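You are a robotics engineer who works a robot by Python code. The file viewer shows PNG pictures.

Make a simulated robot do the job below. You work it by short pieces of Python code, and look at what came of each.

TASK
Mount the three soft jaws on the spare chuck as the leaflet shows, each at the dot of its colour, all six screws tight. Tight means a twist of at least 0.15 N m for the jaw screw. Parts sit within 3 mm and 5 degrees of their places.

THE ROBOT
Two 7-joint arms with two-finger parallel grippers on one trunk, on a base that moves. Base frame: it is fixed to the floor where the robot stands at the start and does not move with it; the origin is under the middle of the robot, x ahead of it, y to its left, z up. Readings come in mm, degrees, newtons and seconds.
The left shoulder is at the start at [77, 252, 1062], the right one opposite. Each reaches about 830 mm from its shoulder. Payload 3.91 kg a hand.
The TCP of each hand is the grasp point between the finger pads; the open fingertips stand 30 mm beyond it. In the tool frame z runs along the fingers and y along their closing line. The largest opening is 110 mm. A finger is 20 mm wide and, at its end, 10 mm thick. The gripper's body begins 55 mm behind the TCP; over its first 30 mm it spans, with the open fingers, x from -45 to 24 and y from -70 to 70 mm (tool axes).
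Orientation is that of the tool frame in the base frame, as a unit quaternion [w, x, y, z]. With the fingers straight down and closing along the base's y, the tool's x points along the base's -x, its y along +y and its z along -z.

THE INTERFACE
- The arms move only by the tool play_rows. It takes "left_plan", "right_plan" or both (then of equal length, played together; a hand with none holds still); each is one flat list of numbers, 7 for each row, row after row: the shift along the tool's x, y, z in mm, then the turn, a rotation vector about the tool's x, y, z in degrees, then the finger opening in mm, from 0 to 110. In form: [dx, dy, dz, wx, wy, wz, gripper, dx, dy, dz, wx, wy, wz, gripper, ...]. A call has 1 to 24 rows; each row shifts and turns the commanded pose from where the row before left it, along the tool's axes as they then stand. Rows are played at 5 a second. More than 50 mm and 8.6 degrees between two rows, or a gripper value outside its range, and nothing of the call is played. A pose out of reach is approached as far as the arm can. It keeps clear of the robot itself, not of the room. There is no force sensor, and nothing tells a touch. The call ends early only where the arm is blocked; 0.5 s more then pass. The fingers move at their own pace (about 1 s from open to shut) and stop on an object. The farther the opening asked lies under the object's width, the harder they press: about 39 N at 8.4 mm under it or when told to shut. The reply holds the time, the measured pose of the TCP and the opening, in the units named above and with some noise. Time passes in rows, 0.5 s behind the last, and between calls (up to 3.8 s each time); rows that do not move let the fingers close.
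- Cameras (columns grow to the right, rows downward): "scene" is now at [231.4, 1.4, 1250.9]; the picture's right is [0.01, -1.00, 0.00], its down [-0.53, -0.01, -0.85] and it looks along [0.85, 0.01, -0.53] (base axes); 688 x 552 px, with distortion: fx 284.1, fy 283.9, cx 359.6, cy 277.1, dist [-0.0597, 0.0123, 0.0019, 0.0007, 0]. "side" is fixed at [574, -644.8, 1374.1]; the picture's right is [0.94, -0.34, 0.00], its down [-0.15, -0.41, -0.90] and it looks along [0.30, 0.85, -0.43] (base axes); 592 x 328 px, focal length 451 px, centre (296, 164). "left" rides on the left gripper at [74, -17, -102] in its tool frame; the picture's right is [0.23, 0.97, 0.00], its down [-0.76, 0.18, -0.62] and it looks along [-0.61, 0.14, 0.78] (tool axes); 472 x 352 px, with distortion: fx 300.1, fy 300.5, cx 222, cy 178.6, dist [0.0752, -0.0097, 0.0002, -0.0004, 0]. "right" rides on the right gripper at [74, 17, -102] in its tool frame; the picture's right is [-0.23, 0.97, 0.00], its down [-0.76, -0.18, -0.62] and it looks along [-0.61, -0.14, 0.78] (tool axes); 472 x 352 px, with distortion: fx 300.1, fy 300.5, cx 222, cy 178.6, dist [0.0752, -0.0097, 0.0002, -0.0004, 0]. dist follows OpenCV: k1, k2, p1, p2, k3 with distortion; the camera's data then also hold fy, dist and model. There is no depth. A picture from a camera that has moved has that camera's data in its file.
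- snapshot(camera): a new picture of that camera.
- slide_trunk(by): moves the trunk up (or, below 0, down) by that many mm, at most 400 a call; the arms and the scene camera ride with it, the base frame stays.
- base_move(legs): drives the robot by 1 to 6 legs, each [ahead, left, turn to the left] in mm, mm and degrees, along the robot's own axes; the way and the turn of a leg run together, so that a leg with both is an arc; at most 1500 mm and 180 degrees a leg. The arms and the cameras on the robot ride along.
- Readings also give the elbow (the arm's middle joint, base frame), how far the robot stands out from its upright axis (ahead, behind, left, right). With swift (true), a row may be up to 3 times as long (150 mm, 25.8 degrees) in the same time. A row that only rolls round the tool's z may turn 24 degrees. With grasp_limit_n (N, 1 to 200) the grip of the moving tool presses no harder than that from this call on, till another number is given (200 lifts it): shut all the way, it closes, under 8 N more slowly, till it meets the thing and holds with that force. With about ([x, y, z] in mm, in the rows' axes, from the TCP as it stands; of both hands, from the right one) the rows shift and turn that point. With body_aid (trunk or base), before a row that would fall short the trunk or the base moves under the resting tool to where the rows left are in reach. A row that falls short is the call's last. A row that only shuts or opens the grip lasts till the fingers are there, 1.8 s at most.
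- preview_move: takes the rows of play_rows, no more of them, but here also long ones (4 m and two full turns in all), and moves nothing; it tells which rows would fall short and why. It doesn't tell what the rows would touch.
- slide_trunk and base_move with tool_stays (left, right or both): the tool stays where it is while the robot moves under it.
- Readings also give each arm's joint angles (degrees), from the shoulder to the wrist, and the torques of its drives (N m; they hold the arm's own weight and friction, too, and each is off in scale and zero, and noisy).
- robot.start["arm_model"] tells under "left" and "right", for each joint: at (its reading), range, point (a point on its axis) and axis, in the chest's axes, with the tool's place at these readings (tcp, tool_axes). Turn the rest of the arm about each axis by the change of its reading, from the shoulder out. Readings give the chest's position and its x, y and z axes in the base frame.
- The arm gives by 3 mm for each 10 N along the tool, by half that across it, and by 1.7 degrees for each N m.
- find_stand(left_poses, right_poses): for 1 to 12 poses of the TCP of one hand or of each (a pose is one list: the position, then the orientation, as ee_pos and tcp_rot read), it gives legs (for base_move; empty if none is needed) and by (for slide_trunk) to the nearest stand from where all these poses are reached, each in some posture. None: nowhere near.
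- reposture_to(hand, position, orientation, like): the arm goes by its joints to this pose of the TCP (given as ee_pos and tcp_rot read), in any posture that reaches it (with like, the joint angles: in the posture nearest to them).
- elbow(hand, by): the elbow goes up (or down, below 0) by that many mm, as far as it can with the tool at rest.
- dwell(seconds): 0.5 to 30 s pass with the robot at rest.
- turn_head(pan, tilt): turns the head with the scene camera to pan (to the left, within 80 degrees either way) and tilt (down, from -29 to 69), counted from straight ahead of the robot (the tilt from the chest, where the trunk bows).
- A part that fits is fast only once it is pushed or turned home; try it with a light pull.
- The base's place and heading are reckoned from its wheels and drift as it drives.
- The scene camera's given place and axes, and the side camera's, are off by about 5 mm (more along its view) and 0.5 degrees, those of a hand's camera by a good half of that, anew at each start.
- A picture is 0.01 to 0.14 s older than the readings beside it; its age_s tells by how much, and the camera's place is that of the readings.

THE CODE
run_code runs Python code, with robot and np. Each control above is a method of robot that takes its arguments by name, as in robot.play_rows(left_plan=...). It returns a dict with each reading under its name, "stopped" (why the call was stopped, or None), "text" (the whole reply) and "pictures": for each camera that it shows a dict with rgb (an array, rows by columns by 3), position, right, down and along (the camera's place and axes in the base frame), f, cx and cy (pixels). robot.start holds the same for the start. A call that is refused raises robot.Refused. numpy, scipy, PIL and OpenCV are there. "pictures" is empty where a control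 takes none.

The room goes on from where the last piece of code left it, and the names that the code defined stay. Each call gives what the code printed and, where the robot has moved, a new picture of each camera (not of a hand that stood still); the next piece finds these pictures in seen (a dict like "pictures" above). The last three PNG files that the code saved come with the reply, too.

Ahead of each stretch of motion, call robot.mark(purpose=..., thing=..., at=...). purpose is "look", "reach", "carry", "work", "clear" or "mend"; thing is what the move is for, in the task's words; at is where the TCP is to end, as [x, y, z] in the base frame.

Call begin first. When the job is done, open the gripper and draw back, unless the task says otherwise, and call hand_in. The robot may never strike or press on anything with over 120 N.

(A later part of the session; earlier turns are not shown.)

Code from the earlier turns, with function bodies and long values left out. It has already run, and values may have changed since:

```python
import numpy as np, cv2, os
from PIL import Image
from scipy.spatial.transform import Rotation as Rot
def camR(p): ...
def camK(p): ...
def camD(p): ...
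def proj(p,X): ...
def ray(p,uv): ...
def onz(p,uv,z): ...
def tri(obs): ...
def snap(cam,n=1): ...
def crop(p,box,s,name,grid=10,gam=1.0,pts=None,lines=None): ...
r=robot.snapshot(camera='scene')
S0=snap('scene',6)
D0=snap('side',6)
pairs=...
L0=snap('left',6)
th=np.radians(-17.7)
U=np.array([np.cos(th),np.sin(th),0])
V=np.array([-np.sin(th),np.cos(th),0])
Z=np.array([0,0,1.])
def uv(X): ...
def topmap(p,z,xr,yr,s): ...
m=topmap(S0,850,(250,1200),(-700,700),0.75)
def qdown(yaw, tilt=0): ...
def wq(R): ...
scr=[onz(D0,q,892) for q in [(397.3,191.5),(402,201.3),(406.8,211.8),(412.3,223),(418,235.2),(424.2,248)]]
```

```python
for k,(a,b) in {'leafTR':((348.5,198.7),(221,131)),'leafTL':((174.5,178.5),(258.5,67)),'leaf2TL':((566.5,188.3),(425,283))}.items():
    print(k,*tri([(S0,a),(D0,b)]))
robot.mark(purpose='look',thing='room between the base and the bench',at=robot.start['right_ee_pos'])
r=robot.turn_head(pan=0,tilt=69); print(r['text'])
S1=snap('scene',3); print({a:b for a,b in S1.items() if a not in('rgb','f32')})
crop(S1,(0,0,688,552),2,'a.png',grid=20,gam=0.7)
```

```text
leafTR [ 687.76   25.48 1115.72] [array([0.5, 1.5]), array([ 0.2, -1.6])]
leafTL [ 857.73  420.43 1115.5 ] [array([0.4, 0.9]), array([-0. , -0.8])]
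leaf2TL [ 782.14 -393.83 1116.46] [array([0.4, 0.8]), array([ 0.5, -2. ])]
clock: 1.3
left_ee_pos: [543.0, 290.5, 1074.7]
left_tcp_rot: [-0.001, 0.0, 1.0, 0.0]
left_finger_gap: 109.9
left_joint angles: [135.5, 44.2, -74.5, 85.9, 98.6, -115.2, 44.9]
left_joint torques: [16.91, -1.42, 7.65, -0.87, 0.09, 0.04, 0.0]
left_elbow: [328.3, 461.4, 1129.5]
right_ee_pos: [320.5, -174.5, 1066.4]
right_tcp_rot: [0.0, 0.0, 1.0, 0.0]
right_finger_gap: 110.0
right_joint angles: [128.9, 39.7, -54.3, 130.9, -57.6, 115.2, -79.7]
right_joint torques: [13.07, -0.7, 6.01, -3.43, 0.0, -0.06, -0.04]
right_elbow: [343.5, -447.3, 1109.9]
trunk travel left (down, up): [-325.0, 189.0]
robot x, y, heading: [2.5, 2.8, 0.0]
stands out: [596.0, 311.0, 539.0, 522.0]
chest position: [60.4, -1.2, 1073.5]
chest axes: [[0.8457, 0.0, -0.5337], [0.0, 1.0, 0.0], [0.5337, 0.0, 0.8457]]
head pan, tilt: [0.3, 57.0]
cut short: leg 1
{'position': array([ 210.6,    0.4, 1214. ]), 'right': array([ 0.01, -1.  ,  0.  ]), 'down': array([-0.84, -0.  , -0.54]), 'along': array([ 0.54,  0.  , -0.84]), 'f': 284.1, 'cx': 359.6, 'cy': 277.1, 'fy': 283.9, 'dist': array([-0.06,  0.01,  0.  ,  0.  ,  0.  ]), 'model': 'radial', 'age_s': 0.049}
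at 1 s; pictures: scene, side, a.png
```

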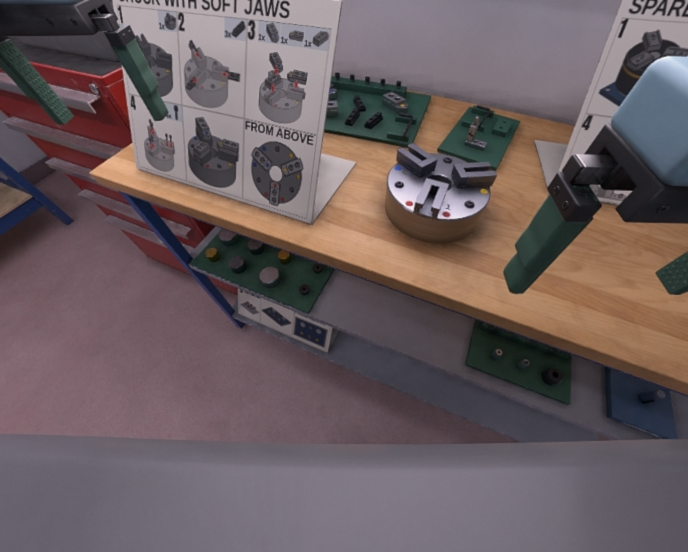

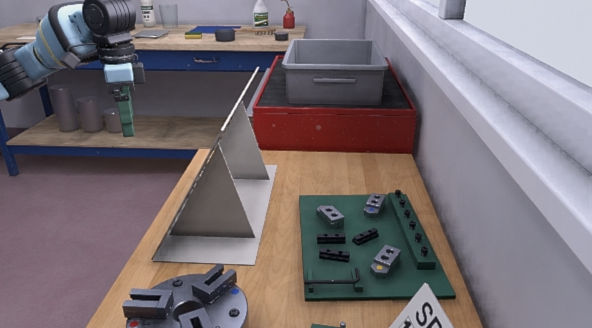

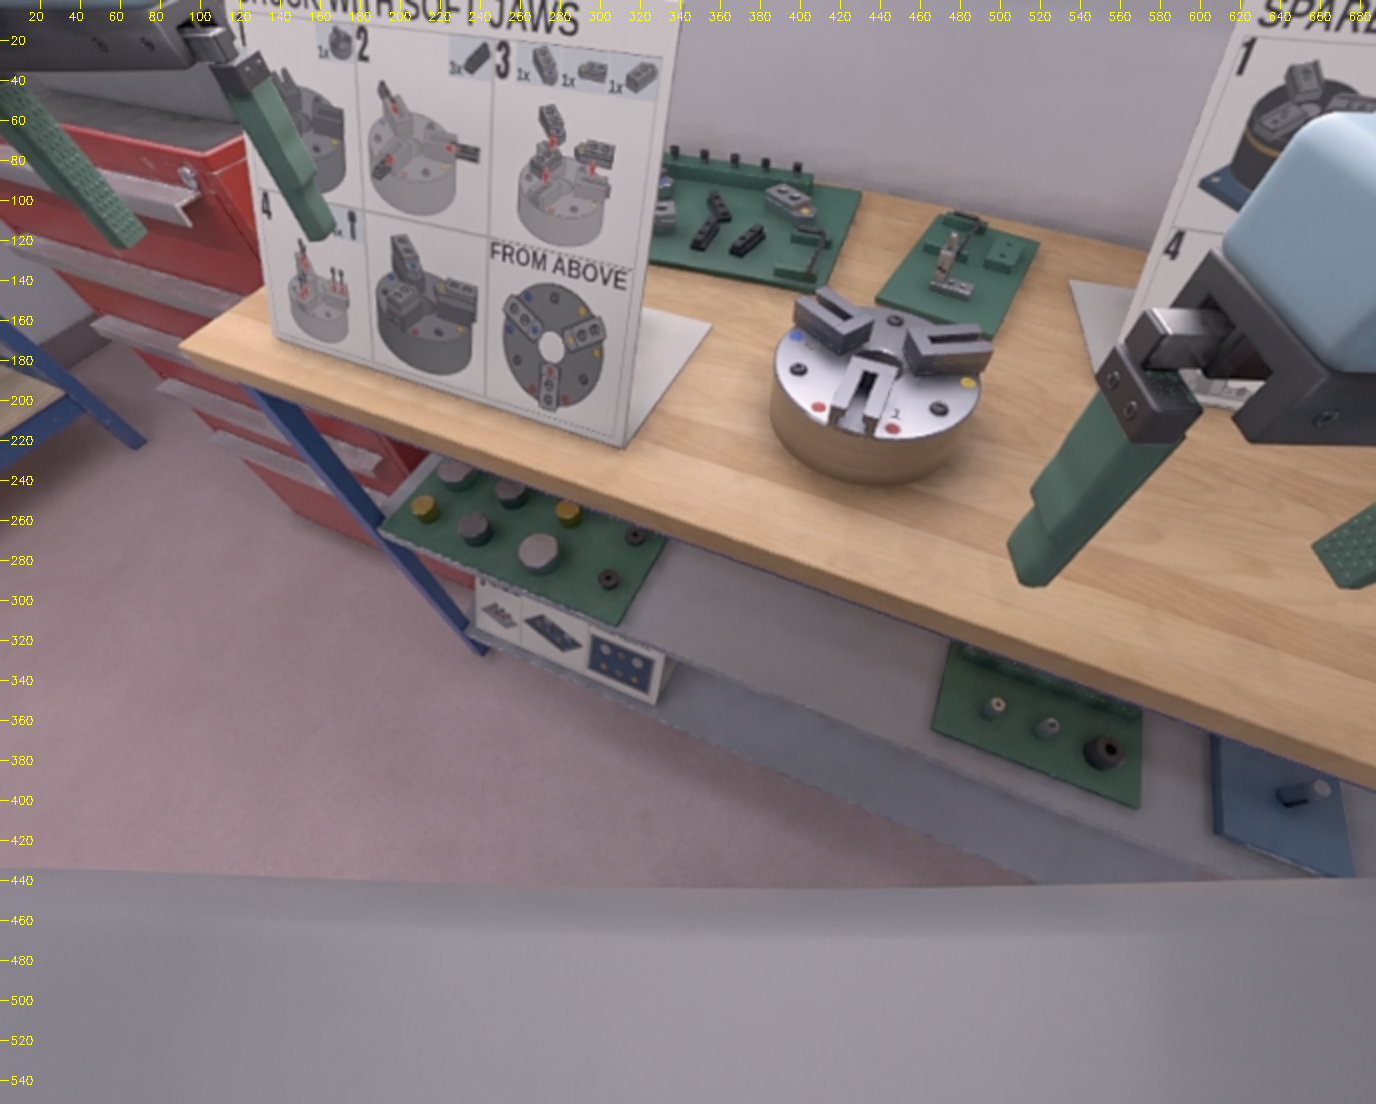

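```python
e=[onz(S1,q,850) for q in [(91,172.5),(330,256),(687,383)]]; print(np.array(e))
tn=np.radians(-22.4); N=np.array([np.cos(tn),np.sin(tn),0]); T=np.array([-np.sin(tn),np.cos(tn),0])
def nt(X): X=np.array(X); return np.round(np.stack([X@N,X@T,X[...,2]],-1),1)
print(nt(np.array(e)))
print(nt(onz(D0,[(413,154),(482,327),(198,149),(86,327)],850)))
def lineNZ(p,q):
    d=ray(p,q)[0]; return np.array([p['position']@N,p['position'][2]]),np.array([d@N,d[2]])
def xline(a,b):
    (p1,d1),(p2,d2)=a,b; s=np.linalg.solve(np.c_[d1,-d2],p2-p1); return p1+s[0]*d1
for qs,qd in [((500,135),(592,217)),((500,147),(592,250))]:
    print(xline(lineNZ(S0,qs),lineNZ(D0,qd)))
crop(D0,(340,0,592,328),3,'a.png',grid=20)
crop(S0,(420,80,688,200),4,'b.png',grid=20)
import itertools,time
res=set()
t0=time.time()
rng=np.random.default_rng(0)
for i in range(24):
    n_=rng.uniform(930,1060); t_=rng.uniform(-100,500); hand=['left','right'][i%2]
    X=N*n_+T*t_+Z*915
    try:
        r=robot.find_stand(**{hand+'_poses':[list(map(float,X))+wq(qdown(-22,rng.choice([0,20,40])))]})
        L=r.get('legs'); 
        if L:
            pos=np.array([L[0][0],L[0][1],0]); h=sum(l[2] for l in L)
            print(hand,round(n_),round(t_),L,r['by'],'gap',round(434-pos@N),'t',round(pos@T),'relhead',h+22.4)
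        else: print(hand,round(n_),r['text'])
    except Exception as ex: print(ex)
print(time.time()-t0)
```

```text
[[ 716.56  586.9   850.  ]
 [ 487.34   49.52  850.  ]
 [ 286.93 -423.28  850.  ]]
[[ 438.8  815.7  850. ]
 [ 431.7  231.5  850. ]
 [ 426.6 -282.   850. ]]
[[1052.6  801.9  850. ]
 [1037.5  152.7  850. ]
 [ 435.4  808.2  850. ]
 [ 429.7  124.   850. ]]
[ 979.64 1197.04]
[ 983.94 1171.5 ]
left 1013 62 [[150.0, -75.0, 0.0], [0.0, 0.0, -90.0]] 0.0 gap 267 t -12 relhead -67.6
right 932 388 [[300.0, 300.0, 0.0], [0.0, 0.0, 30.0]] 0.0 gap 271 t 392 relhead 52.4
left 1049 264 [[225.0, 150.0, 0.0], [0.0, 0.0, -90.0]] 0.0 gap 283 t 224 relhead -67.6
right 1001 461 [[300.0, 300.0, 0.0], [0.0, 0.0, 30.0]] 0.0 gap 271 t 392 relhead 52.4
left 1036 -98 [[150.0, -75.0, 0.0], [0.0, 0.0, -90.0]] 0.0 gap 267 t -12 relhead -67.6
right 934 338 [[300.0, 300.0, 0.0]] 0.0 gap 271 t 392 relhead 22.4
left 953 418 [[300.0, 300.0, 0.0], [0.0, 0.0, -90.0]] 0.0 gap 271 t 392 relhead -67.6
right 969 154 [[225.0, 150.0, 0.0], [0.0, 0.0, 30.0]] 0.0 gap 283 t 224 relhead 52.4
left 934 -25 [[150.0, -75.0, 0.0], [0.0, 0.0, -90.0]] 0.0 gap 267 t -12 relhead -67.6
right 1014 269 [[225.0, 150.0, 0.0], [0.0, 0.0, 30.0]] 0.0 gap 283 t 224 relhead 52.4
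left 980 498 [[225.0, 150.0, 0.0], [0.0, 0.0, -60.0]] 0.0 gap 283 t 224 relhead -37.6
right 1019 290 [[225.0, 150.0, 0.0], [0.0, 0.0, 30.0]] -100.0 gap 283 t 224 relhead 52.4
left 1019 133 [[150.0, -75.0, 0.0], [0.0, 0.0, -60.0]] 0.0 gap 267 t -12 relhead -37.6
right 1024 legs: None
by: None
left 970 192 [[150.0, 0.0, 0.0], [0.0, 0.0, -60.0]] 0.0 gap 295 t 57 relhead -37.6
right 1051 115 [[150.0, -75.0, 0.0], [0.0, 0.0, 60.0]] 0.0 gap 267 t -12 relhead 82.4
left 1004 93 [[150.0, -75.0, 0.0], [0.0, 0.0, -60.0]] 0.0 gap 267 t -12 relhead -37.6
right 974 135 [[225.0, 150.0, 0.0], [0.0, 0.0, 30.0]] 0.0 gap 283 t 224 relhead 52.4
left 1046 36 [[150.0, -75.0, 0.0], [0.0, 0.0, -90.0]] 0.0 gap 267 t -12 relhead -67.6
right 941 400 [[300.0, 300.0, 0.0], [0.0, 0.0, 15.0]] 0.0 gap 271 t 392 relhead 37.4
left 1032 44 [[150.0, 0.0, 0.0], [0.0, 0.0, -90.0]] 0.0 gap 295 t 57 relhead -67.6
right 938 102 [[150.0, 0.0, 0.0], [0.0, 0.0, 15.0]] 0.0 gap 295 t 57 relhead 37.4
left 950 170 [[75.0, -75.0, 0.0], [0.0, 0.0, -60.0]] 0.0 gap 336 t -41 relhead -37.6
right 960 -69 [[150.0, -75.0, 0.0]] -100.0 gap 267 t -12 relhead 22.4
10.521914958953857
at 1 s; pictures: scene, side, a.png, b.png
```

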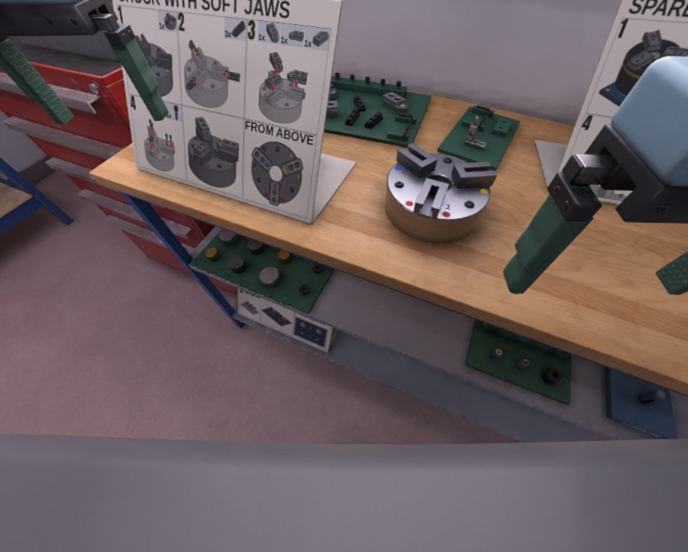

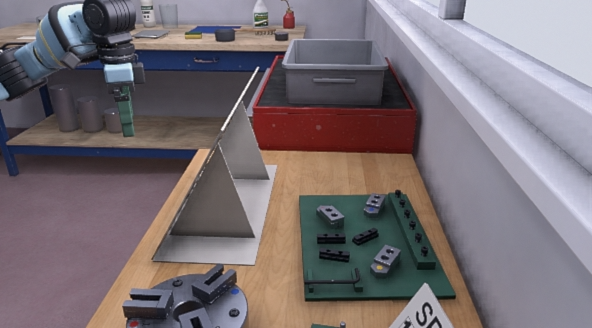

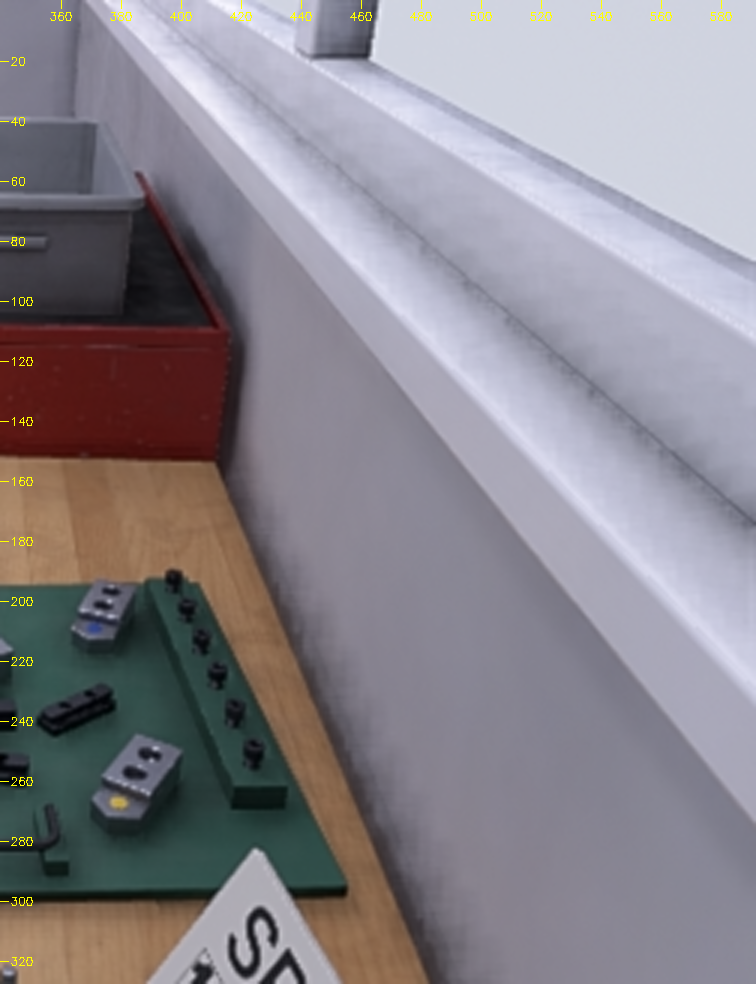

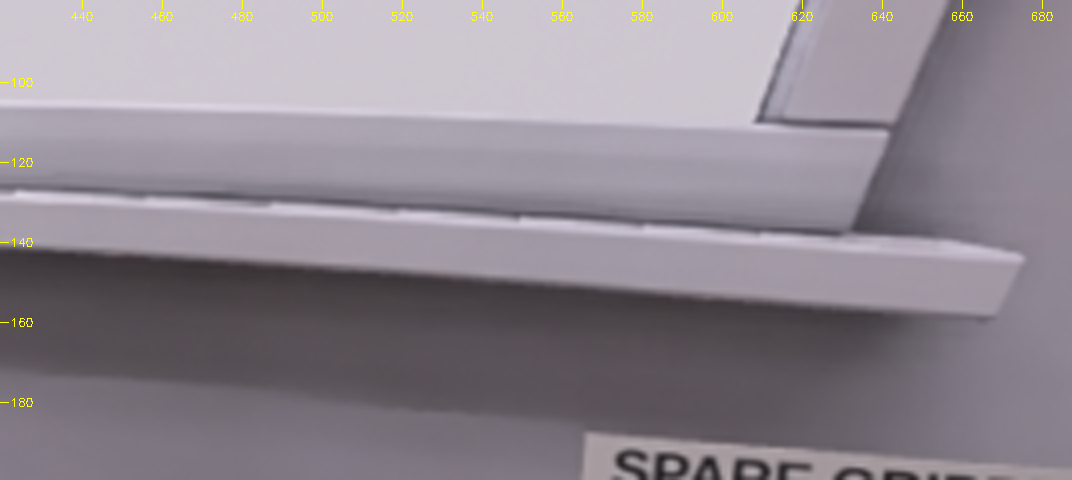

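```python
for k,(a,b) in {'A1':((353.5,270.7),(325.3,234.7)),'B1':((371.7,274.2),(328.2,250.5)),'B2':((376.3,270.5),(340,252)),'Yh1':((389.4,252.8),(389.5,251)),'Yh2':((394,255.7),(384.5,257.2)),'keytip':((402.2,289.5),(304.5,281.7)),'keyshort':((397,267.8),(356,268.5))}.items():
    print(k,*tri([(S0,a),(D0,b)]))
def seg(p,a,b,z):
    A,B=onz(p,[a,b],z); d=B-A; return (A+B)/2,np.degrees(np.arctan2(d[1],d[0])),np.linalg.norm(d)
parts={}
for k,a,b,z in [('nA',(325.3,234.7),(336.5,234.5),870),('nB',(328.2,250.5),(340,252),870),('nC',(361,234.7),(369.8,230.7),870),
 ('jY',(389.5,251),(384.5,257.2),881),('jB',(376.7,196.8),(373.7,201.3),881),('jR',(334,214.6),(328.5,209.6),881),('key',(304.5,281.7),(356,280.6),872)]:
    parts[k]=seg(D0,a,b,z); print(k,parts[k],nt(parts[k][0]))
AM=robot.start['arm_model']
def fk(hand,q,chestp,chestR):
    m=AM[hand]; R=np.eye(3); t=np.zeros(3); pts=[]; axs=[]
    for i in range(7):
        a=np.array(m['axis'][i]); a=a/np.linalg.norm(a); p=np.array(m['point'][i])
        pts.append(R@p+t); axs.append(R@a)
        Ri=cv2.Rodrigues(a*np.radians(q[i]-m['at'][i]))[0]
        t=R@(p-Ri@p)+t; R=R@Ri
    tcp=R@np.array(m['tcp'])+t; Rt=R@np.array(m['tool_axes']).T
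    return chestR@tcp+chestp,chestR@Rt,np.array(pts)@chestR.T+chestp,np.array(axs)@chestR.T
st=robot.start
cp=np.array(st['chest position']); cR=np.array(st['chest axes']).T
for h in('left','right'):
    o=fk(h,st[h+'_joint angles'],cp,cR); print(o[0],o[1],o[2],sep='\n')
o=fk('right',[0,0,0,2,0,0,0],np.zeros(3),np.eye(3)); print(*o,sep='\n')
o=fk('left',[0,0,0,2,0,0,0],np.zeros(3),np.eye(3)); print(*o,sep='\n')
print(robot.preview_move(right_plan=[-500,0,150,0,0,0,110])['text'])
```

```text
A1 [875.23  26.87 871.89] [array([0.1, 0.2]), array([ 0.1, -0.2])]
B1 [860.82 -20.61 870.52] [array([0. , 0.1]), array([ 0. , -0.1])]
B2 [878.97 -33.09 871.19] [array([0., 0.]), array([ 0. , -0.1])]
Yh1 [958.25 -73.31 882.76] [array([0.1, 0.3]), array([ 0.1, -0.6])]
Yh2 [941.42 -85.11 882.02] [array([0.2, 0.4]), array([ 0.2, -0.7])]
keytip [787.3  -90.84 873.7 ] [array([-0., -0.]), array([-0.,  0.])]
keyshort [884.17 -88.55 875.38] [array([0.2, 0.5]), array([ 0.3, -0.9])]
nA (array([886.4 ,  25.38, 870.  ]), np.float64(-17.91575868745699), np.float64(21.969063166348487)) [809.9 361.2 870. ]
nB (array([870.26, -26.01, 870.  ]), np.float64(-31.750517984098256), np.float64(21.94672786606221)) [814.5 307.6 870. ]
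nC (array([953.08,   8.5 , 870.  ]), np.float64(16.06051036493484), np.float64(23.732583386353053)) [877.9 371.1 870. ]
jY (array([949.67, -79.13, 881.  ]), np.float64(-143.7123692314692), np.float64(21.93436958932378)) [908.2 288.7 881. ]
jB (array([1025.56,  102.92,  881.  ]), np.float64(-135.91031215836324), np.float64(21.901862125189673)) [909. 486. 881.]
jR (array([913.18,  85.65, 881.  ]), np.float64(97.27177823639724), np.float64(22.12751530596864)) [811.6 427.2 881. ]
key (array([ 829.27, -102.13,  872.  ]), np.float64(-17.864430512645455), np.float64(86.51510869579809)) [805.6 221.6 872. ]
[ 543.57  288.1  1074.38]
[[-1.  0. -0.]
 [ 0.  1. -0.]
 [ 0. -0. -1.]]
[[  77.31  180.8  1062.83]
 [  77.31  250.8  1062.83]
 [ 146.96  320.45 1079.19]
 [ 327.28  462.12 1129.89]
 [ 410.    421.66 1175.68]
 [ 543.91  288.06 1264.43]
 [ 543.82  288.07 1209.47]]
[ 321.7  -175.8  1066.82]
[[-1.  0.  0.]
 [ 0.  1. -0.]
 [-0. -0. -1.]]
[[  77.31 -183.2  1062.83]
 [  77.31 -253.2  1062.83]
 [ 153.62 -316.95 1071.75]
 [ 345.09 -447.   1111.69]
 [ 355.31 -361.73 1168.07]
 [ 321.42 -175.67 1256.9 ]
 [ 321.53 -175.68 1201.88]]
[  37.4  -252.03 -830.79]
[[-1.    0.    0.03]
 [ 0.    1.   -0.  ]
 [-0.03 -0.   -1.  ]]
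[[  20.   -182.      0.  ]
 [  20.   -252.      0.  ]
 [  20.04 -251.98  -99.83]
 [  50.05 -251.96 -332.78]
 [  23.49 -251.97 -432.02]
 [  30.79 -251.99 -640.84]
 [  32.7  -251.96 -695.82]]
[[ 0.   -1.    0.  ]
 [-1.    0.   -0.  ]
 [ 0.    0.   -1.  ]
 [ 0.   -1.   -0.  ]
 [ 0.03  0.   -1.  ]
 [ 0.   -1.   -0.  ]
 [ 0.03 -0.   -1.  ]]
[  37.18  252.07 -830.85]
[[-1.   -0.    0.03]
 [-0.    1.    0.  ]
 [-0.03  0.   -1.  ]]
[[  20.    182.      0.  ]
 [  20.    252.      0.  ]
 [  19.97  252.06  -99.85]
 [  49.97  252.09 -332.78]
 [  23.34  252.08 -432.1 ]
 [  30.6   252.   -640.92]
 [  32.5   252.02 -695.85]]
[[ 0.   -1.    0.  ]
 [ 1.    0.   -0.  ]
 [ 0.   -0.    1.  ]
 [ 0.   -1.   -0.  ]
 [-0.03 -0.    1.  ]
 [ 0.   -1.   -0.  ]
 [-0.03 -0.    1.  ]]
right hand would fall short: row 1 (row 1: the arm is stretched; short by 116.0 mm and 0.0 degrees; no clear posture reaches the last pose from here; it does with the base 200.0 mm ahead and 0.0 to the left; with body_aid the robot looks for a place from which the rows are in reach)
at 1 s; pictures: scene, side
```

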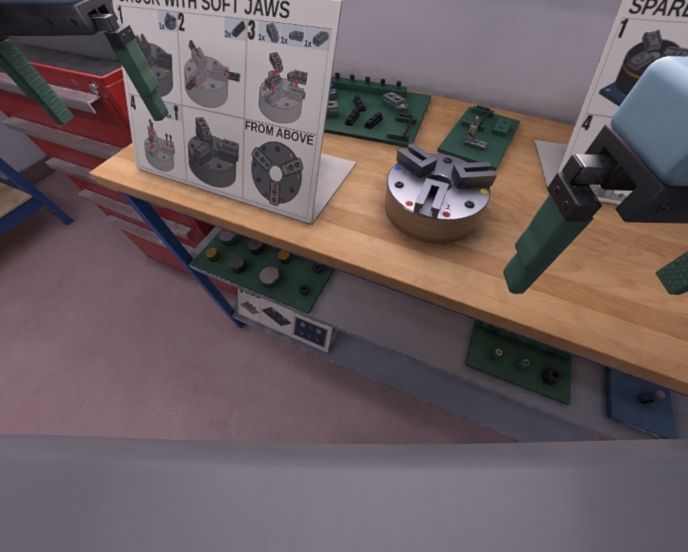

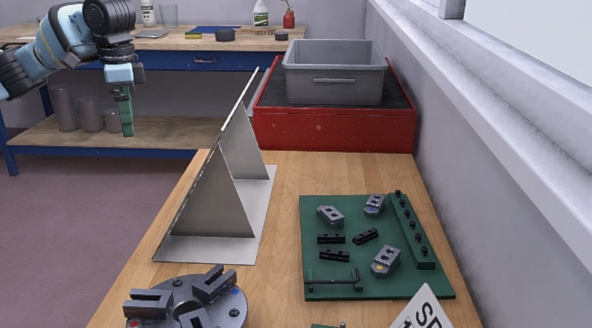

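```python
def Rx(a): c,s=np.cos(a),np.sin(a); return np.array([[1,0,0],[0,c,-s],[0,s,c]])
def Ry(a): c,s=np.cos(a),np.sin(a); return np.array([[c,0,s],[0,1,0],[-s,0,c]])
def Rz(a): c,s=np.cos(a),np.sin(a); return np.array([[c,-s,0],[s,c,0],[0,0,1]])
RNG=np.array(AM['left']['range']); R0=np.diag([-1.,1,-1]); rad=np.radians; deg=np.degrees
UP=np.array([30,0,-332.8]); FO=np.array([-30,0,-309.])
def wrap(a): return (np.array(a)+180)%360-180
def ik_all(hand,P,Rt,cp,cR,npsi=72):
    sg=1 if hand=='left' else -1
    S=np.array([20,252.*sg,0]); W=cR.T@(np.array(P)-190*Rt[:,2]-cp)-S; Rc=cR.T@Rt
    d=np.linalg.norm(W); a,b=np.linalg.norm(UP),np.linalg.norm(FO)
    c=(d*d-a*a-b*b)/(2*a*b)
    if abs(c)>1: return []
    q4=np.arccos(c)+np.arctan2(30,332.8)+np.arctan2(30,309.)
    w0=UP+Ry(-q4)@FO; e1=w0/d; e2=UP-e1*(UP@e1); e2/=np.linalg.norm(e2); B0=np.c_[e1,e2,np.cross(e1,e2)]
    f1=W/d; up=cR.T@Z; g=up-f1*(up@f1); g/=np.linalg.norm(g); h=np.cross(f1,g)*-sg
    out=[]
    for psi in np.linspace(-180,180,npsi,endpoint=False):
        f2=np.cos(rad(psi))*g+np.sin(rad(psi))*h
        Ru=np.c_[f1,f2,np.cross(f1,f2)]@B0.T
        ang=Rot.from_matrix(Ru).as_euler('YXZ',degrees=True)
        Rw=(Ru@Ry(-q4)).T@Rc@R0.T
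        aw=Rot.from_matrix(Rw).as_euler('ZYZ',degrees=True)
        for s3 in (ang,wrap([ang[0]+180,180-ang[1],ang[2]+180])):
            for w3 in (aw,wrap([aw[0]+180,-aw[1],aw[2]+180])):
                q=np.array([-s3[0],sg*s3[1],sg*s3[2],deg(q4),sg*w3[0],-w3[1],sg*w3[2]])
                mg=np.minimum(q-RNG[:,0],RNG[:,1]-q)
                if mg[:6].min()>-1:
                    out.append(dict(psi=psi,q=q,mg=mg[:6].min(),S=cR@S+cp,E=cR@(S+Ru@UP)+cp,W=cR@(S+W)+cp))
    return out
def Rdown(yaw,tilt=0): return qdown(yaw,tilt).as_matrix()
for h in ('left','right'):
    o=ik_all(h,st[h+'_ee_pos'],Rdown(0),cp,cR)
    for s in o[::max(1,len(o)//6)]: print(h,s['psi'],s['q'],s['E'])
# obstacles as point clouds
def quad(a,b,c,d,n=14):
    s=np.linspace(0,1,n); return np.array([(1-i)*((1-j)*np.array(a)+j*np.array(b))+i*((1-j)*np.array(d)+j*np.array(c)) for i in s for j in s])
L1=quad((555,87,850),(715,478,850),(858,420,1116),(688,25,1116),20)
d2=np.array([-.16,-.987,0])*430
L2=quad((643,-372,850),np.array((643,-372,850))+d2,np.array((782,-394,1116))+d2,(782,-394,1116),20)
SILL=np.array([N*(972+0.02*t)+T*t+Z*z for t in range(-200,800,20) for z in (1170,1205)])
WALL=np.array([N*(1040+0.02*t)+T*t+Z*z for t in range(0,700,20) for z in range(860,1170,20)])
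OBS=np.r_[L1,L2,SILL,WALL]
def segd(a,b,Pts):
    d=b-a; t=np.clip((Pts-a)@d/(d@d),0,1); return np.linalg.norm(Pts-a-t[:,None]*d,axis=1).min()
def clear(hand,s,P,Rt):
    sg=1 if hand=='left' else -1; P=np.array(P,float)
    arm=min(segd(s['S'],s['E'],OBS)-62,segd(s['E'],s['W'],OBS)-56)
    g=min(segd(s['W'],P-80*Rt[:,2],OBS)-50,segd(P+Rt@[-10,-45,-80],P+Rt@[-10,45,-80],OBS)-42,segd(P+Rt@[74,-17*sg,-112],P+Rt@[80,-17*sg,-115],OBS)-35)
    return arm,g
def chest_at(x,y,hd,dz=0):
    Rb=Rz(rad(hd)); return Rb@np.array([58,-4,1073.5+dz])+[x,y,0],Rb@cR
CH=np.array([596,-121,0.])
tg={'chuckR':((500,-85,920),-21,0),'chuckY':((612,-225,920),99,0),'chuckB':((678,-55,920),39,0),'key':((596,-121,1020),0,0),
'jR':((913,86,890),97,0),'jB':((1025,103,890),44,0),'nC':((953,8,890),16,0),'s1':((1077,99,905),0,30),'s6':((1013,-98,905),0,30),'sc':((570,-110,975),0,30)}
for hand,rel,t0 in [('right',30,150),('right',30,50),('right',45,100),('right',45,0),('right',60,50),('left',-45,300),('left',-30,200),('left',-60,350),('left',-45,200)]:
    c=N*160+T*t0; cpp,cRR=chest_at(c[0],c[1],rel-22.4)
    txt=''
    for k,(P_,yaw,tilt) in tg.items():
        Rt=Rdown(yaw,tilt); o=ik_all(hand,P_,Rt,cpp,cRR,36)
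        o=[s for s in o if s['mg']>3 and clear(hand,s,P_,Rt)[0]>20]
        txt+=f" {k}:"+(f"{min(s['psi'] for s in o):.0f}..{max(s['psi'] for s in o):.0f}" if o else '--')
    print(hand,rel,t0,txt)
```

```text
left 50.0 [ -2.41 146.72  37.16  86.42 134.77 -82.1   28.31] [ 260.89  418.26 1286.24]
left 65.0 [ 168.79   40.24 -126.27   86.42  123.69  -90.32   35.02] [ 275.72  447.33 1246.33]
left 70.0 [-14.89 137.95  59.9   86.42 120.22 -93.32  36.89] [ 281.44  454.43 1231.72]
left 80.0 [ 156.78   44.69 -106.86   86.42  113.51  -99.63   40.11] [ 293.82  464.43 1201.19]
left 85.0 [ -27.77  134.55   80.12   86.42  110.24 -102.92   41.45] [ 300.38  467.24 1185.52]
left 95.0 [ 142.79   45.77  -85.62   86.42  103.77 -109.68   43.6 ] [ 313.98  468.4  1153.92]
left 100.0 [ -41.89  134.69  101.47   86.42  100.52 -113.14   44.4 ] [ 320.92  466.74 1138.24]
right 40.0 [ 22.2  146.79  43.27 131.19 146.69 -68.9   58.12] [ 149.41 -418.26 1344.28]
right 55.0 [   9.33  138.4    58.27  131.19  -41.97   77.5  -110.27] [ 195.4  -455.07 1301.5 ]
right 75.0 [165.91  47.33 -95.64 131.19 129.64 -91.06  82.73] [ 258.43 -477.68 1231.53]
right 80.0 [-20.6  132.51  91.52 131.19 -51.97  94.71 -94.33] [ 273.7  -478.28 1212.6 ]
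right 90.0 [ -33.34  133.82  105.58  131.19  125.36 -102.23   91.32] [ 302.82 -473.3  1174.  ]
right 100.0 [135.2   42.87 -61.62 131.19 -56.63 109.96 -83.18] [ 329.34 -460.26 1135.41]
right 30 150  chuckR:-- chuckY:40..110 chuckB:60..110 key:50..100 jR:-- jB:-- nC:-- s1:-- s6:-180..170 sc:--
right 30 50  chuckR:60..110 chuckY:50..110 chuckB:40..110 key:60..100 jR:-- jB:-- nC:-- s1:-- s6:-- sc:--
right 45 100  chuckR:-- chuckY:-- chuckB:50..110 key:50..100 jR:40..150 jB:-- nC:-180..170 s1:-- s6:-180..170 sc:--
right 45 0  chuckR:-- chuckY:40..110 chuckB:50..110 key:50..100 jR:-- jB:-- nC:-- s1:-- s6:-180..170 sc:--
right 60 50  chuckR:-- chuckY:-- chuckB:40..90 key:-- jR:50..130 jB:-- nC:50..130 s1:-- s6:-180..170 sc:--
left -45 300  chuckR:50..50 chuckY:40..40 chuckB:-- key:60..60 jR:-50..50 jB:-20..30 nC:-40..40 s1:-30..40 s6:-80..-30 sc:50..60
left -30 200  chuckR:50..60 chuckY:40..50 chuckB:-- key:70..70 jR:-40..30 jB:10..20 nC:-40..40 s1:-30..30 s6:-100..-40 sc:50..60
left -60 350  chuckR:-- chuckY:-- chuckB:-- key:50..60 jR:-50..50 jB:-10..30 nC:-40..30 s1:0..40 s6:-80..20 sc:--
left -45 200  chuckR:-- chuckY:50..50 chuckB:-- key:50..60 jR:-80..40 jB:-10..30 nC:-80..40 s1:-30..40 s6:-120..30 sc:--
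at 1 s; pictures: none, as the robot has not moved
```

```python
def chest2(x,y,hd,cx,cz,bow):
    Rb=Rz(rad(hd)); return Rb@np.array([cx,-4,cz])+[x,y,0],Rb@Ry(rad(bow))
def rngs(ps):
    ps=sorted(set(ps)); 
    if not ps: return '--'
    out=[];a=ps[0];b=a
    for p in ps[1:]:
        if p-b>10.1: out.append((a,b));a=p
        b=p
    out.append((a,b)); return ','.join(f'{a:.0f}..{b:.0f}' for a,b in out)
def evalstand(hand,rel,t0,ch,tg,n0=160):
    c=N*n0+T*t0; cpp,cRR=chest2(c[0],c[1],rel-22.4,*ch); txt=''
    for k,(P_,yaw,tilt) in tg.items():
        Rt=Rdown(yaw,tilt); o=ik_all(hand,P_,Rt,cpp,cRR,36)
        o=[s for s in o if s['mg']>3 and s['q'][1]<90 and clear(hand,s,P_,Rt)[0]>20]
        txt+=f" {k}:"+rngs([s['psi'] for s in o])
    print(hand,rel,t0,ch,txt)
for ch in [(58,1262,32),(0,1262,5),(20,1200,15)]:
    for hand,rel,t0 in [('left',-45,300),('left',-45,230),('left',-30,200),('left',-30,130),('left',-60,350),('left',-60,280),('right',45,100),('right',60,100)]:
        evalstand(hand,rel,t0,ch,tg)
```

```text
left -45 300 (58, 1262, 32)  chuckR:50..70 chuckY:50..80 chuckB:-- key:50..100 jR:-80..-30,70..70 jB:-80..-30,60..70 nC:-80..-40,60..80 s1:-70..-30,70..70 s6:-110..-40,50..80 sc:40..80
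left -45 230 (58, 1262, 32)  chuckR:50..80 chuckY:50..80 chuckB:-- key:60..90 jR:-90..-20,70..70 jB:-80..-30,60..70 nC:-110..-30,60..70 s1:-80..-30,70..70 s6:-130..-40,50..70 sc:40..80
left -30 200 (58, 1262, 32)  chuckR:40..70 chuckY:40..80 chuckB:-- key:40..90 jR:-70..-40,60..60 jB:-70..-40,50..70 nC:-80..-40,50..70 s1:-70..-40,50..60 s6:-120..-40,50..70 sc:30..80
left -30 130 (58, 1262, 32)  chuckR:50..70 chuckY:50..80 chuckB:-- key:60..90 jR:-90..-30,60..60 jB:-70..-40,50..60 nC:-110..-40,50..70 s1:-70..-40,50..60 s6:-140..-40,50..70 sc:40..80
left -60 350 (58, 1262, 32)  chuckR:50..80 chuckY:50..80 chuckB:-- key:60..100 jR:-80..-10,70..70 jB:-80..0,70..70 nC:-90..-20,70..80 s1:-80..-10,70..70 s6:-120..-40,60..80 sc:50..90
left -60 280 (58, 1262, 32)  chuckR:60..80 chuckY:60..90 chuckB:-50..-50 key:70..100 jR:-110..-20,70..70 jB:-80..-10,60..70 nC:-110..0,70..80 s1:-80..-10,70..70 s6:-140..-30,70..80 sc:50..80
right 45 100 (58, 1262, 32)  chuckR:-- chuckY:-60..-50,80..120 chuckB:60..130 key:-- jR:-- jB:-- nC:-- s1:-- s6:-180..-130,-70..-40,40..170 sc:--
right 60 100 (58, 1262, 32)  chuckR:-- chuckY:-80..-20,80..120 chuckB:70..120 key:-- jR:-40..-40,50..160 jB:-- nC:-180..-170,-60..-40,50..170 s1:-- s6:-180..-160,-70..-40,50..170 sc:--
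left -45 300 (0, 1262, 5)  chuckR:50..70 chuckY:-170..-160,40..80 chuckB:-- key:50..100 jR:-70..-40,60..70 jB:-70..-40,50..70 nC:-70..-40,50..70 s1:-70..-40,50..70 s6:-60..-40,40..70 sc:40..80
left -45 230 (0, 1262, 5)  chuckR:50..70 chuckY:50..80 chuckB:-- key:60..90 jR:-70..-30,70..70 jB:-70..-40,50..70 nC:-80..-40,50..70 s1:-70..-40,60..70 s6:-100..-40,50..70 sc:50..80
left -30 200 (0, 1262, 5)  chuckR:40..80 chuckY:40..80 chuckB:-- key:40..90 jR:-60..-40,50..60 jB:-- nC:-60..-40,40..60 s1:-60..-40,40..50 s6:40..40 sc:40..80
left -30 130 (0, 1262, 5)  chuckR:50..80 chuckY:50..80 chuckB:-- key:50..90 jR:-70..-40 jB:-- nC:-70..-40,50..60 s1:-60..-40,40..50 s6:-90..-40,40..60 sc:-160..-160,50..80
left -60 350 (0, 1262, 5)  chuckR:50..70 chuckY:-150..-150,50..80 chuckB:-- key:60..100 jR:-70..-20 jB:-80..-20,70..70 nC:-80..-30,60..80 s1:-70..-20,70..70 s6:-80..-40,50..80 sc:50..80
left -60 280 (0, 1262, 5)  chuckR:60..80 chuckY:50..80 chuckB:-50..-50 key:70..100 jR:-80..20 jB:-80..-10,20..20,70..70 nC:-90..-30,70..80 s1:-80..20 s6:-120..-40,60..80 sc:50..90
right 45 100 (0, 1262, 5)  chuckR:60..120 chuckY:-50..-50,70..130 chuckB:50..130 key:70..110 jR:-- jB:-- nC:-- s1:-- s6:-- sc:--
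right 60 100 (0, 1262, 5)  chuckR:-- chuckY:-130..-130,-110..-20,10..20,90..130 chuckB:70..130 key:-- jR:40..110 jB:-- nC:-180..-50,40..170 s1:-- s6:-180..-130,-70..-40,50..170 sc:--
left -45 300 (20, 1200, 15)  chuckR:40..70 chuckY:40..70 chuckB:-- key:50..90 jR:-60..-30 jB:-60..-30 nC:-60..-30,60..60 s1:-60..-30 s6:-70..-40,50..60 sc:30..80
left -45 230 (20, 1200, 15)  chuckR:50..70 chuckY:50..70 chuckB:-- key:60..90 jR:-70..-10 jB:-60..-20 nC:-80..-30 s1:-60..-20 s6:-120..-40,60..60 sc:40..80
left -30 200 (20, 1200, 15)  chuckR:40..70 chuckY:40..70 chuckB:-- key:40..90 jR:-60..-30 jB:-50..-40,50..50 nC:-60..-40,50..60 s1:-60..-30 s6:-70..-40,50..50 sc:30..80
left -30 130 (20, 1200, 15)  chuckR:50..70 chuckY:50..70 chuckB:-- key:50..90 jR:-60..-30 jB:-- nC:-70..-40,60..60 s1:-50..-30 s6:-130..-40,50..50 sc:40..80
left -60 350 (20, 1200, 15)  chuckR:50..70 chuckY:50..70 chuckB:-- key:60..90 jR:-70..10 jB:-60..10 nC:-70..-20 s1:-60..10 s6:-100..-30,60..60 sc:40..80
left -60 280 (20, 1200, 15)  chuckR:60..70 chuckY:60..70 chuckB:-50..-40 key:70..90 jR:-90..0 jB:-60..0 nC:-90..10 s1:-60..0 s6:-120..-20 sc:50..80
right 45 100 (20, 1200, 15)  chuckR:-- chuckY:-50..-40,90..120 chuckB:60..120 key:70..110 jR:-- jB:-- nC:-- s1:-- s6:-180..-40,40..170 sc:--
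right 60 100 (20, 1200, 15)  chuckR:-- chuckY:-- chuckB:80..120 key:-- jR:50..170 jB:-- nC:-180..-170,-40..-40,50..170 s1:-- s6:-180..-150,-50..-40,60..170 sc:--
at 1 s; pictures: none, as the robot has not moved
```

```python
b3=onz(S0,(470.2,359.7),907); bs=np.array([[586.94,-62.16,907],[655.97,-154.02,907],b3]); CH=bs.mean(0); print(CH,np.linalg.norm(bs-CH,axis=1),deg(np.arctan2(*(bs-CH)[:,1::-1].T)),nt(CH))
def e_(a): return np.array([np.cos(rad(a)),np.sin(rad(a)),0])
def stand_for(Sn,St,rel):
    hd=rel-22.4; c=N*Sn+T*St-Rz(rad(hd))@np.array([75,-256,0]); return c,hd
def best(hand,P_,Rt,cpp,cRR):
    o=ik_all(hand,P_,Rt,cpp,cRR,36)
    o=[s for s in o if s['mg']>3 and s['q'][1]<90 and s['psi']>0 and clear(hand,s,P_,Rt)[0]>20]
    if not o: return '--'
    s=min(o,key=lambda s:abs(s['psi']-90))
    return rngs([s['psi'] for s in o])+' '+str(np.round(s['q']).astype(int))+' g%d'%clear(hand,s,P_,Rt)[1]
slots={'R':159,'Y':-81,'B':39}
tl=25
for Sn,St,rel in [(285,30,15),(285,30,30),(300,-10,20)]:
    c,hd=stand_for(Sn,St,rel); cpp,cRR=chest_at(c[0],c[1],hd); print('stand',c,hd,nt(c))
    for k in('nA','nB','nC'):
        X,a,_=parts[k]; Rt=Rdown(a,tl); G=X+18*e_(a)+[0,0,-4]; print(k,best('right',G-22*Rt[:,2],Rt,cpp,cRR))
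    for k,a in slots.items():
        for r_ in (132,100):
            Rt=Rdown(a,tl); G=CH+r_*e_(a)+[0,0,12]; print(k,r_,best('right',G-22*Rt[:,2],Rt,cpp,cRR))
```

```text
[ 595.08 -128.23  907.  ] [66.57 66.12 66.37] [  97.03  -22.95 -142.63] [599.  108.2 907. ]
stand [233.52 182.66   0.  ] -7.399999999999999 [146.3 257.9   0. ]
nA 70..170 [122  13 -90  71  66 -81  70] g75
nB 40..170 [122  19 -90  76  65 -86  82] g80
nC 40..170 [122   8 -90  47  83 -65  16] g111
R 132 70..110 [132  64 -90 138 124 -93 -91] g109
R 100 70..110 [131  63 -90 132 123 -96 -95] g98
Y 132 80..90 [ 133   68  -93  127   78 -110  129] g135
Y 100 70..90 [ 131   64  -91  129   81 -112  136] g112
B 132 60..130 [129  54 -89 124  87 -70  24] g35
B 100 70..130 [130  60 -90 128  88 -70  23] g59
stand [166.73 162.96   0.  ] 7.600000000000001 [ 92.  214.2   0. ]
nA 70..170 [122  28 -90  71  66 -81  70] g75
nB 50..170 [122  34 -90  76  65 -86  82] g80
nC 40..170 [122  23 -90  47  83 -65  16] g111
R 132 90..110 [ 143   78 -102  138  124  -93  -91] g109
R 100 90..110 [ 141   77 -101  132  123  -96  -95] g98
Y 132 90..90 [ 152   82 -113  127   78 -110  129] g135
Y 100 90..90 [ 143   78 -103  129   81 -112  136] g112
B 132 80..130 [134  69 -94 124  87 -70  24] g35
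B 100 80..130 [138  75 -98 128  88 -70  23] g59
stand [209.34 135.35   0.  ] -2.3999999999999986 [142.  204.9   0. ]
nA 60..170 [122  12 -90  66  66 -81  72] g75
nB 40..170 [122  18 -90  73  65 -87  84] g80
nC 40..170 [122   7 -90  42  82 -66  18] g111
R 132 70..110 [131  60 -88 138 124 -90 -83] g109
R 100 70..110 [130  60 -89 132 123 -92 -88] g98
Y 132 80..80 [ 152   64 -115  128   85 -103  138] g135
Y 100 70..80 [ 148   60 -110  130   87 -105  145] g112
B 132 60..130 [129  52 -89 123  84 -72  31] g35
B 100 70..130 [130  58 -89 129  85 -71  31] g59
at 1 s; pictures: none, as the robot has not moved
```

```python
LAST=dict(robot.start); LOG=[]
def upd(r):
    global LAST
    if 'right_ee_pos' in r: LAST=r
    return r
def q2R(q): return Rot.from_quat([q[1],q[2],q[3],q[0]]).as_matrix()
def pose(h='right',r=None):
    r=r or LAST; return np.array(r[h+'_ee_pos'],float),q2R(r[h+'_tcp_rot'])
def rv(R): return Rot.from_matrix(R).as_rotvec(degrees=True)
def Rv(w): return Rot.from_rotvec(np.array(w,float),degrees=True).as_matrix()
def plan(h,wps,v=45,w=8.2,blend=25,start=None,g0=None,acc=2.5):
    """wps: list of (P,R,grip[,speed]); returns list of poses, one a row, on a smooth path"""
    P0,R0_=start or pose(h); g=GRIP[h] if g0 is None else g0
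    Ps=[P0];Qs=[Rot.from_matrix(R0_).as_quat()];Gs=[g];Vs=[v]
    for wp in wps:
        P1=np.array(wp[0],float); R1=wp[1] if wp[1] is not None else R0_; g1=g if wp[2] is None else wp[2]; vv=wp[3] if len(wp)>3 else v
        dw=rv(R0_.T@R1); n=max(2,int(max(np.linalg.norm(P1-P0),np.linalg.norm(dw)*4)))
        for s in np.linspace(0,1,n+1)[1:]:
            Ps.append(P0+(P1-P0)*s); q=Rot.from_matrix(R0_@Rv(dw*s)).as_quat()
            Qs.append(q if q@Qs[-1]>0 else -q); Gs.append(g+(g1-g)*s); Vs.append(vv)
        P0,R0_,g=P1,R1,g1
    A=np.c_[np.array(Ps),np.array(Qs)]; n=len(A); B=A.copy()
    for i in range(n):
        k=min(int(blend),i,n-1-i); B[i]=A[i-k:i+k+1].mean(0)
    RB=Rot.from_quat(B[:,3:]); ds=np.linalg.norm(np.diff(B[:,:3],axis=0),axis=1); da=deg((RB[:-1].inv()*RB[1:]).magnitude())
    Vs=np.array(Vs[1:],float)
    du=np.maximum(np.maximum(ds/v,da/w),1e-5); u=np.r_[0,np.cumsum(du)]
    lim=np.minimum(1,du/np.maximum(ds/Vs,1e-9)); sp=np.r_[lim[0],lim]; a=1/acc
    sp[0]=sp[-1]=0.05
    for i in range(1,n): sp[i]=min(sp[i],np.sqrt(sp[i-1]**2+2*a*du[i-1]))
    for i in range(n-2,-1,-1): sp[i]=min(sp[i],np.sqrt(sp[i+1]**2+2*a*du[i]))
    t=np.r_[0,np.cumsum(du/((sp[:-1]+sp[1:])/2))]; m=max(1,int(np.ceil(t[-1]-1e-6)))
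    out=[]
    for tt in np.linspace(0,t[-1],m+1)[1:]:
        b=np.array([np.interp(tt,t,B[:,j]) for j in range(7)])
        out.append((b[:3],Rot.from_quat(b[3:]).as_matrix(),float(np.interp(tt,t,Gs))))
    return out
def rows(h,ps,start=None):
    P0,R0_=start or pose(h); out=[]
    for P1,R1,g in ps:
        out.append([*(R0_.T@(P1-P0)),*rv(R0_.T@R1),g]); P0,R0_=P1,R1
    return np.array(out)
GRIP={'left':110.,'right':110.}
def status(h='right',r=None):
    r=r or LAST; P_,R_=pose(h,r)
    print(f"t={r['clock']} {h} P={P_} z={R_[:,2]} x={R_[:,0]} gap={r[h+'_finger_gap']} q={r[h+'_joint angles']} tq={r[h+'_joint torques']} elbow={r[h+'_elbow']} chest={r['chest position']} stopped={r['stopped']}")
def play(h,rw,quiet=False,**kw):
    rw=np.array(rw,float).reshape(-1,7); k=int(np.ceil(len(rw)/24))
    for part in np.array_split(rw,k):
        r=upd(robot.play_rows(**{h+'_plan':[float(x) for x in part.ravel()]},**kw)); GRIP[h]=float(part[-1,6])
        if r['stopped'] or 'short' in r['text']: print('!!',r['text']); break
    if not quiet: status(h)
    return r
def go(h,wps,**kw):
    pk={k:kw.pop(k) for k in ('grasp_limit_n','quiet') if k in kw}
    return play(h,rows(h,plan(h,wps,**kw)),**pk)
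def chest(r=None):
    r=r or LAST; return np.array(r['chest position']),np.array(r['chest axes']).T
upd(r if 'right_ee_pos' in r else robot.start)
ps=plan('left',[((300,300,1010),Rdown(0),None)]); rw=rows('left',ps); print(rw)
print(robot.preview_move(left_plan=list(map(float,rw.ravel())))['text'])
robot.mark(purpose='clear',thing='idle left hand, away from the leaflet',at=[300,300,1010])
play('left',rw)
```

```text
[[ 10.49   0.41   2.82   0.    -0.     0.   110.  ]
 [ 27.21   1.06   7.3    0.    -0.01   0.   110.  ]
 [ 41.13   1.61  11.03   0.    -0.02   0.   110.  ]
 [ 42.62   1.67  11.41   0.    -0.02   0.   110.  ]
 [ 42.62   1.67  11.39   0.    -0.02   0.   110.  ]
 [ 41.14   1.61  10.98   0.    -0.02   0.   110.  ]
 [ 27.22   1.06   7.26   0.    -0.01   0.   110.  ]
 [ 10.5    0.41   2.8    0.    -0.     0.   110.  ]]
every row is in reach
t=3.2 left P=[ 300.3  298.  1008.3] z=[ 0.  0. -1.] x=[-1. -0. -0.] gap=109.9 q=[143.3, 75.7, -79.2, 142.3, 118.5, -104.2, 70.8] tq=[7.19, -4.0, 5.57, -3.56, 0.17, -0.02, -0.04] elbow=[175.1, 567.3, 1110.6] chest=[60.5, 0.3, 1074.9] stopped=None
at 3 s; pictures: scene, left, side
```

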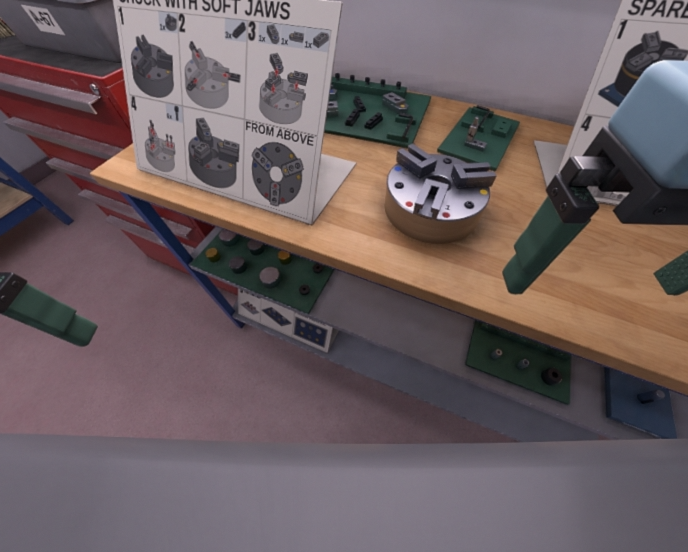

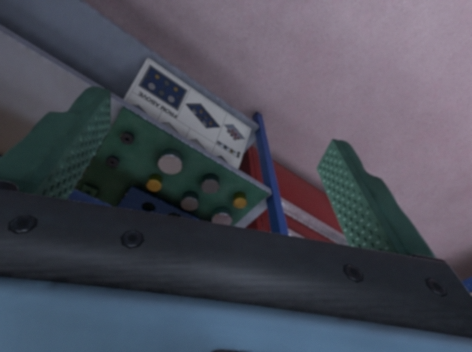

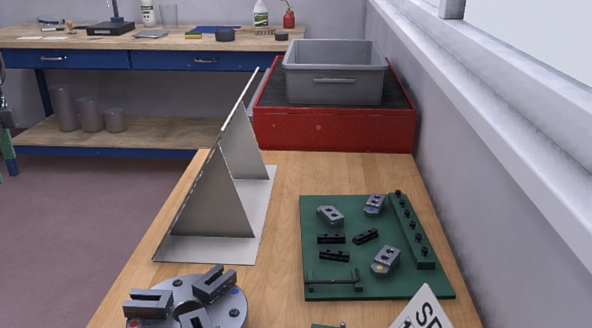

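```python
S2=snap('scene',6); D1=snap('side',6)
def drive(x,y,hd,**kw):
    x0,y0,h0=LAST['robot x, y, heading']; dth=hd-h0
    d=Rz(-rad(h0+dth/2))@np.array([x-x0,y-y0,0]); d/=np.sinc(rad(dth/2)/np.pi)
    r=upd(robot.base_move(legs=[[float(d[0]),float(d[1]),float(dth)]],**kw)); print(r['robot x, y, heading'],r['stopped'],r['text'].split('\n')[-1]); return r
robot.mark(purpose='reach',thing='T-nuts for the soft jaws',at=[526,-34,1066])
r=drive(233.5,182.7,-7.4); status('right'); status('left')
r=upd(robot.turn_head(pan=-30,tilt=40)); print(r['head pan, tilt'])
S3=snap('scene',6); R1=snap('right',6); R1['tool']=pose()
crop(S3,(0,0,688,552),2,'a.png',grid=20)
crop(R1,(0,0,472,352),2,'b.png',grid=20)
```

```text
[235.1, 179.8, -7.3] None head pan, tilt: [0.3, 57.0]
t=5.8 right P=[ 530.8  -35.  1066.2] z=[ 0.  0. -1.] x=[-0.99  0.13  0.  ] gap=110.0 q=[128.7, 39.7, -54.4, 131.0, -57.8, 115.1, -79.7] tq=[13.03, -0.41, 5.88, -3.56, 0.01, -0.05, -0.03] elbow=[518.9, -306.0, 1111.1] chest=[293.9, 172.3, 1075.1] stopped=None
t=5.8 left P=[ 571.2  437.7 1009.2] z=[-0.  0. -1.] x=[-0.99  0.13  0.  ] gap=109.9 q=[143.2, 75.7, -79.1, 142.1, 118.6, -104.3, 70.7] tq=[7.71, -3.44, 5.54, -3.18, 0.1, 0.02, -0.01] elbow=[481.9, 717.9, 1109.4] chest=[293.9, 172.3, 1075.1] stopped=None
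[-29.9, 40.1]
at 7 s; pictures: scene, right, left, side, a.png, b.png
```

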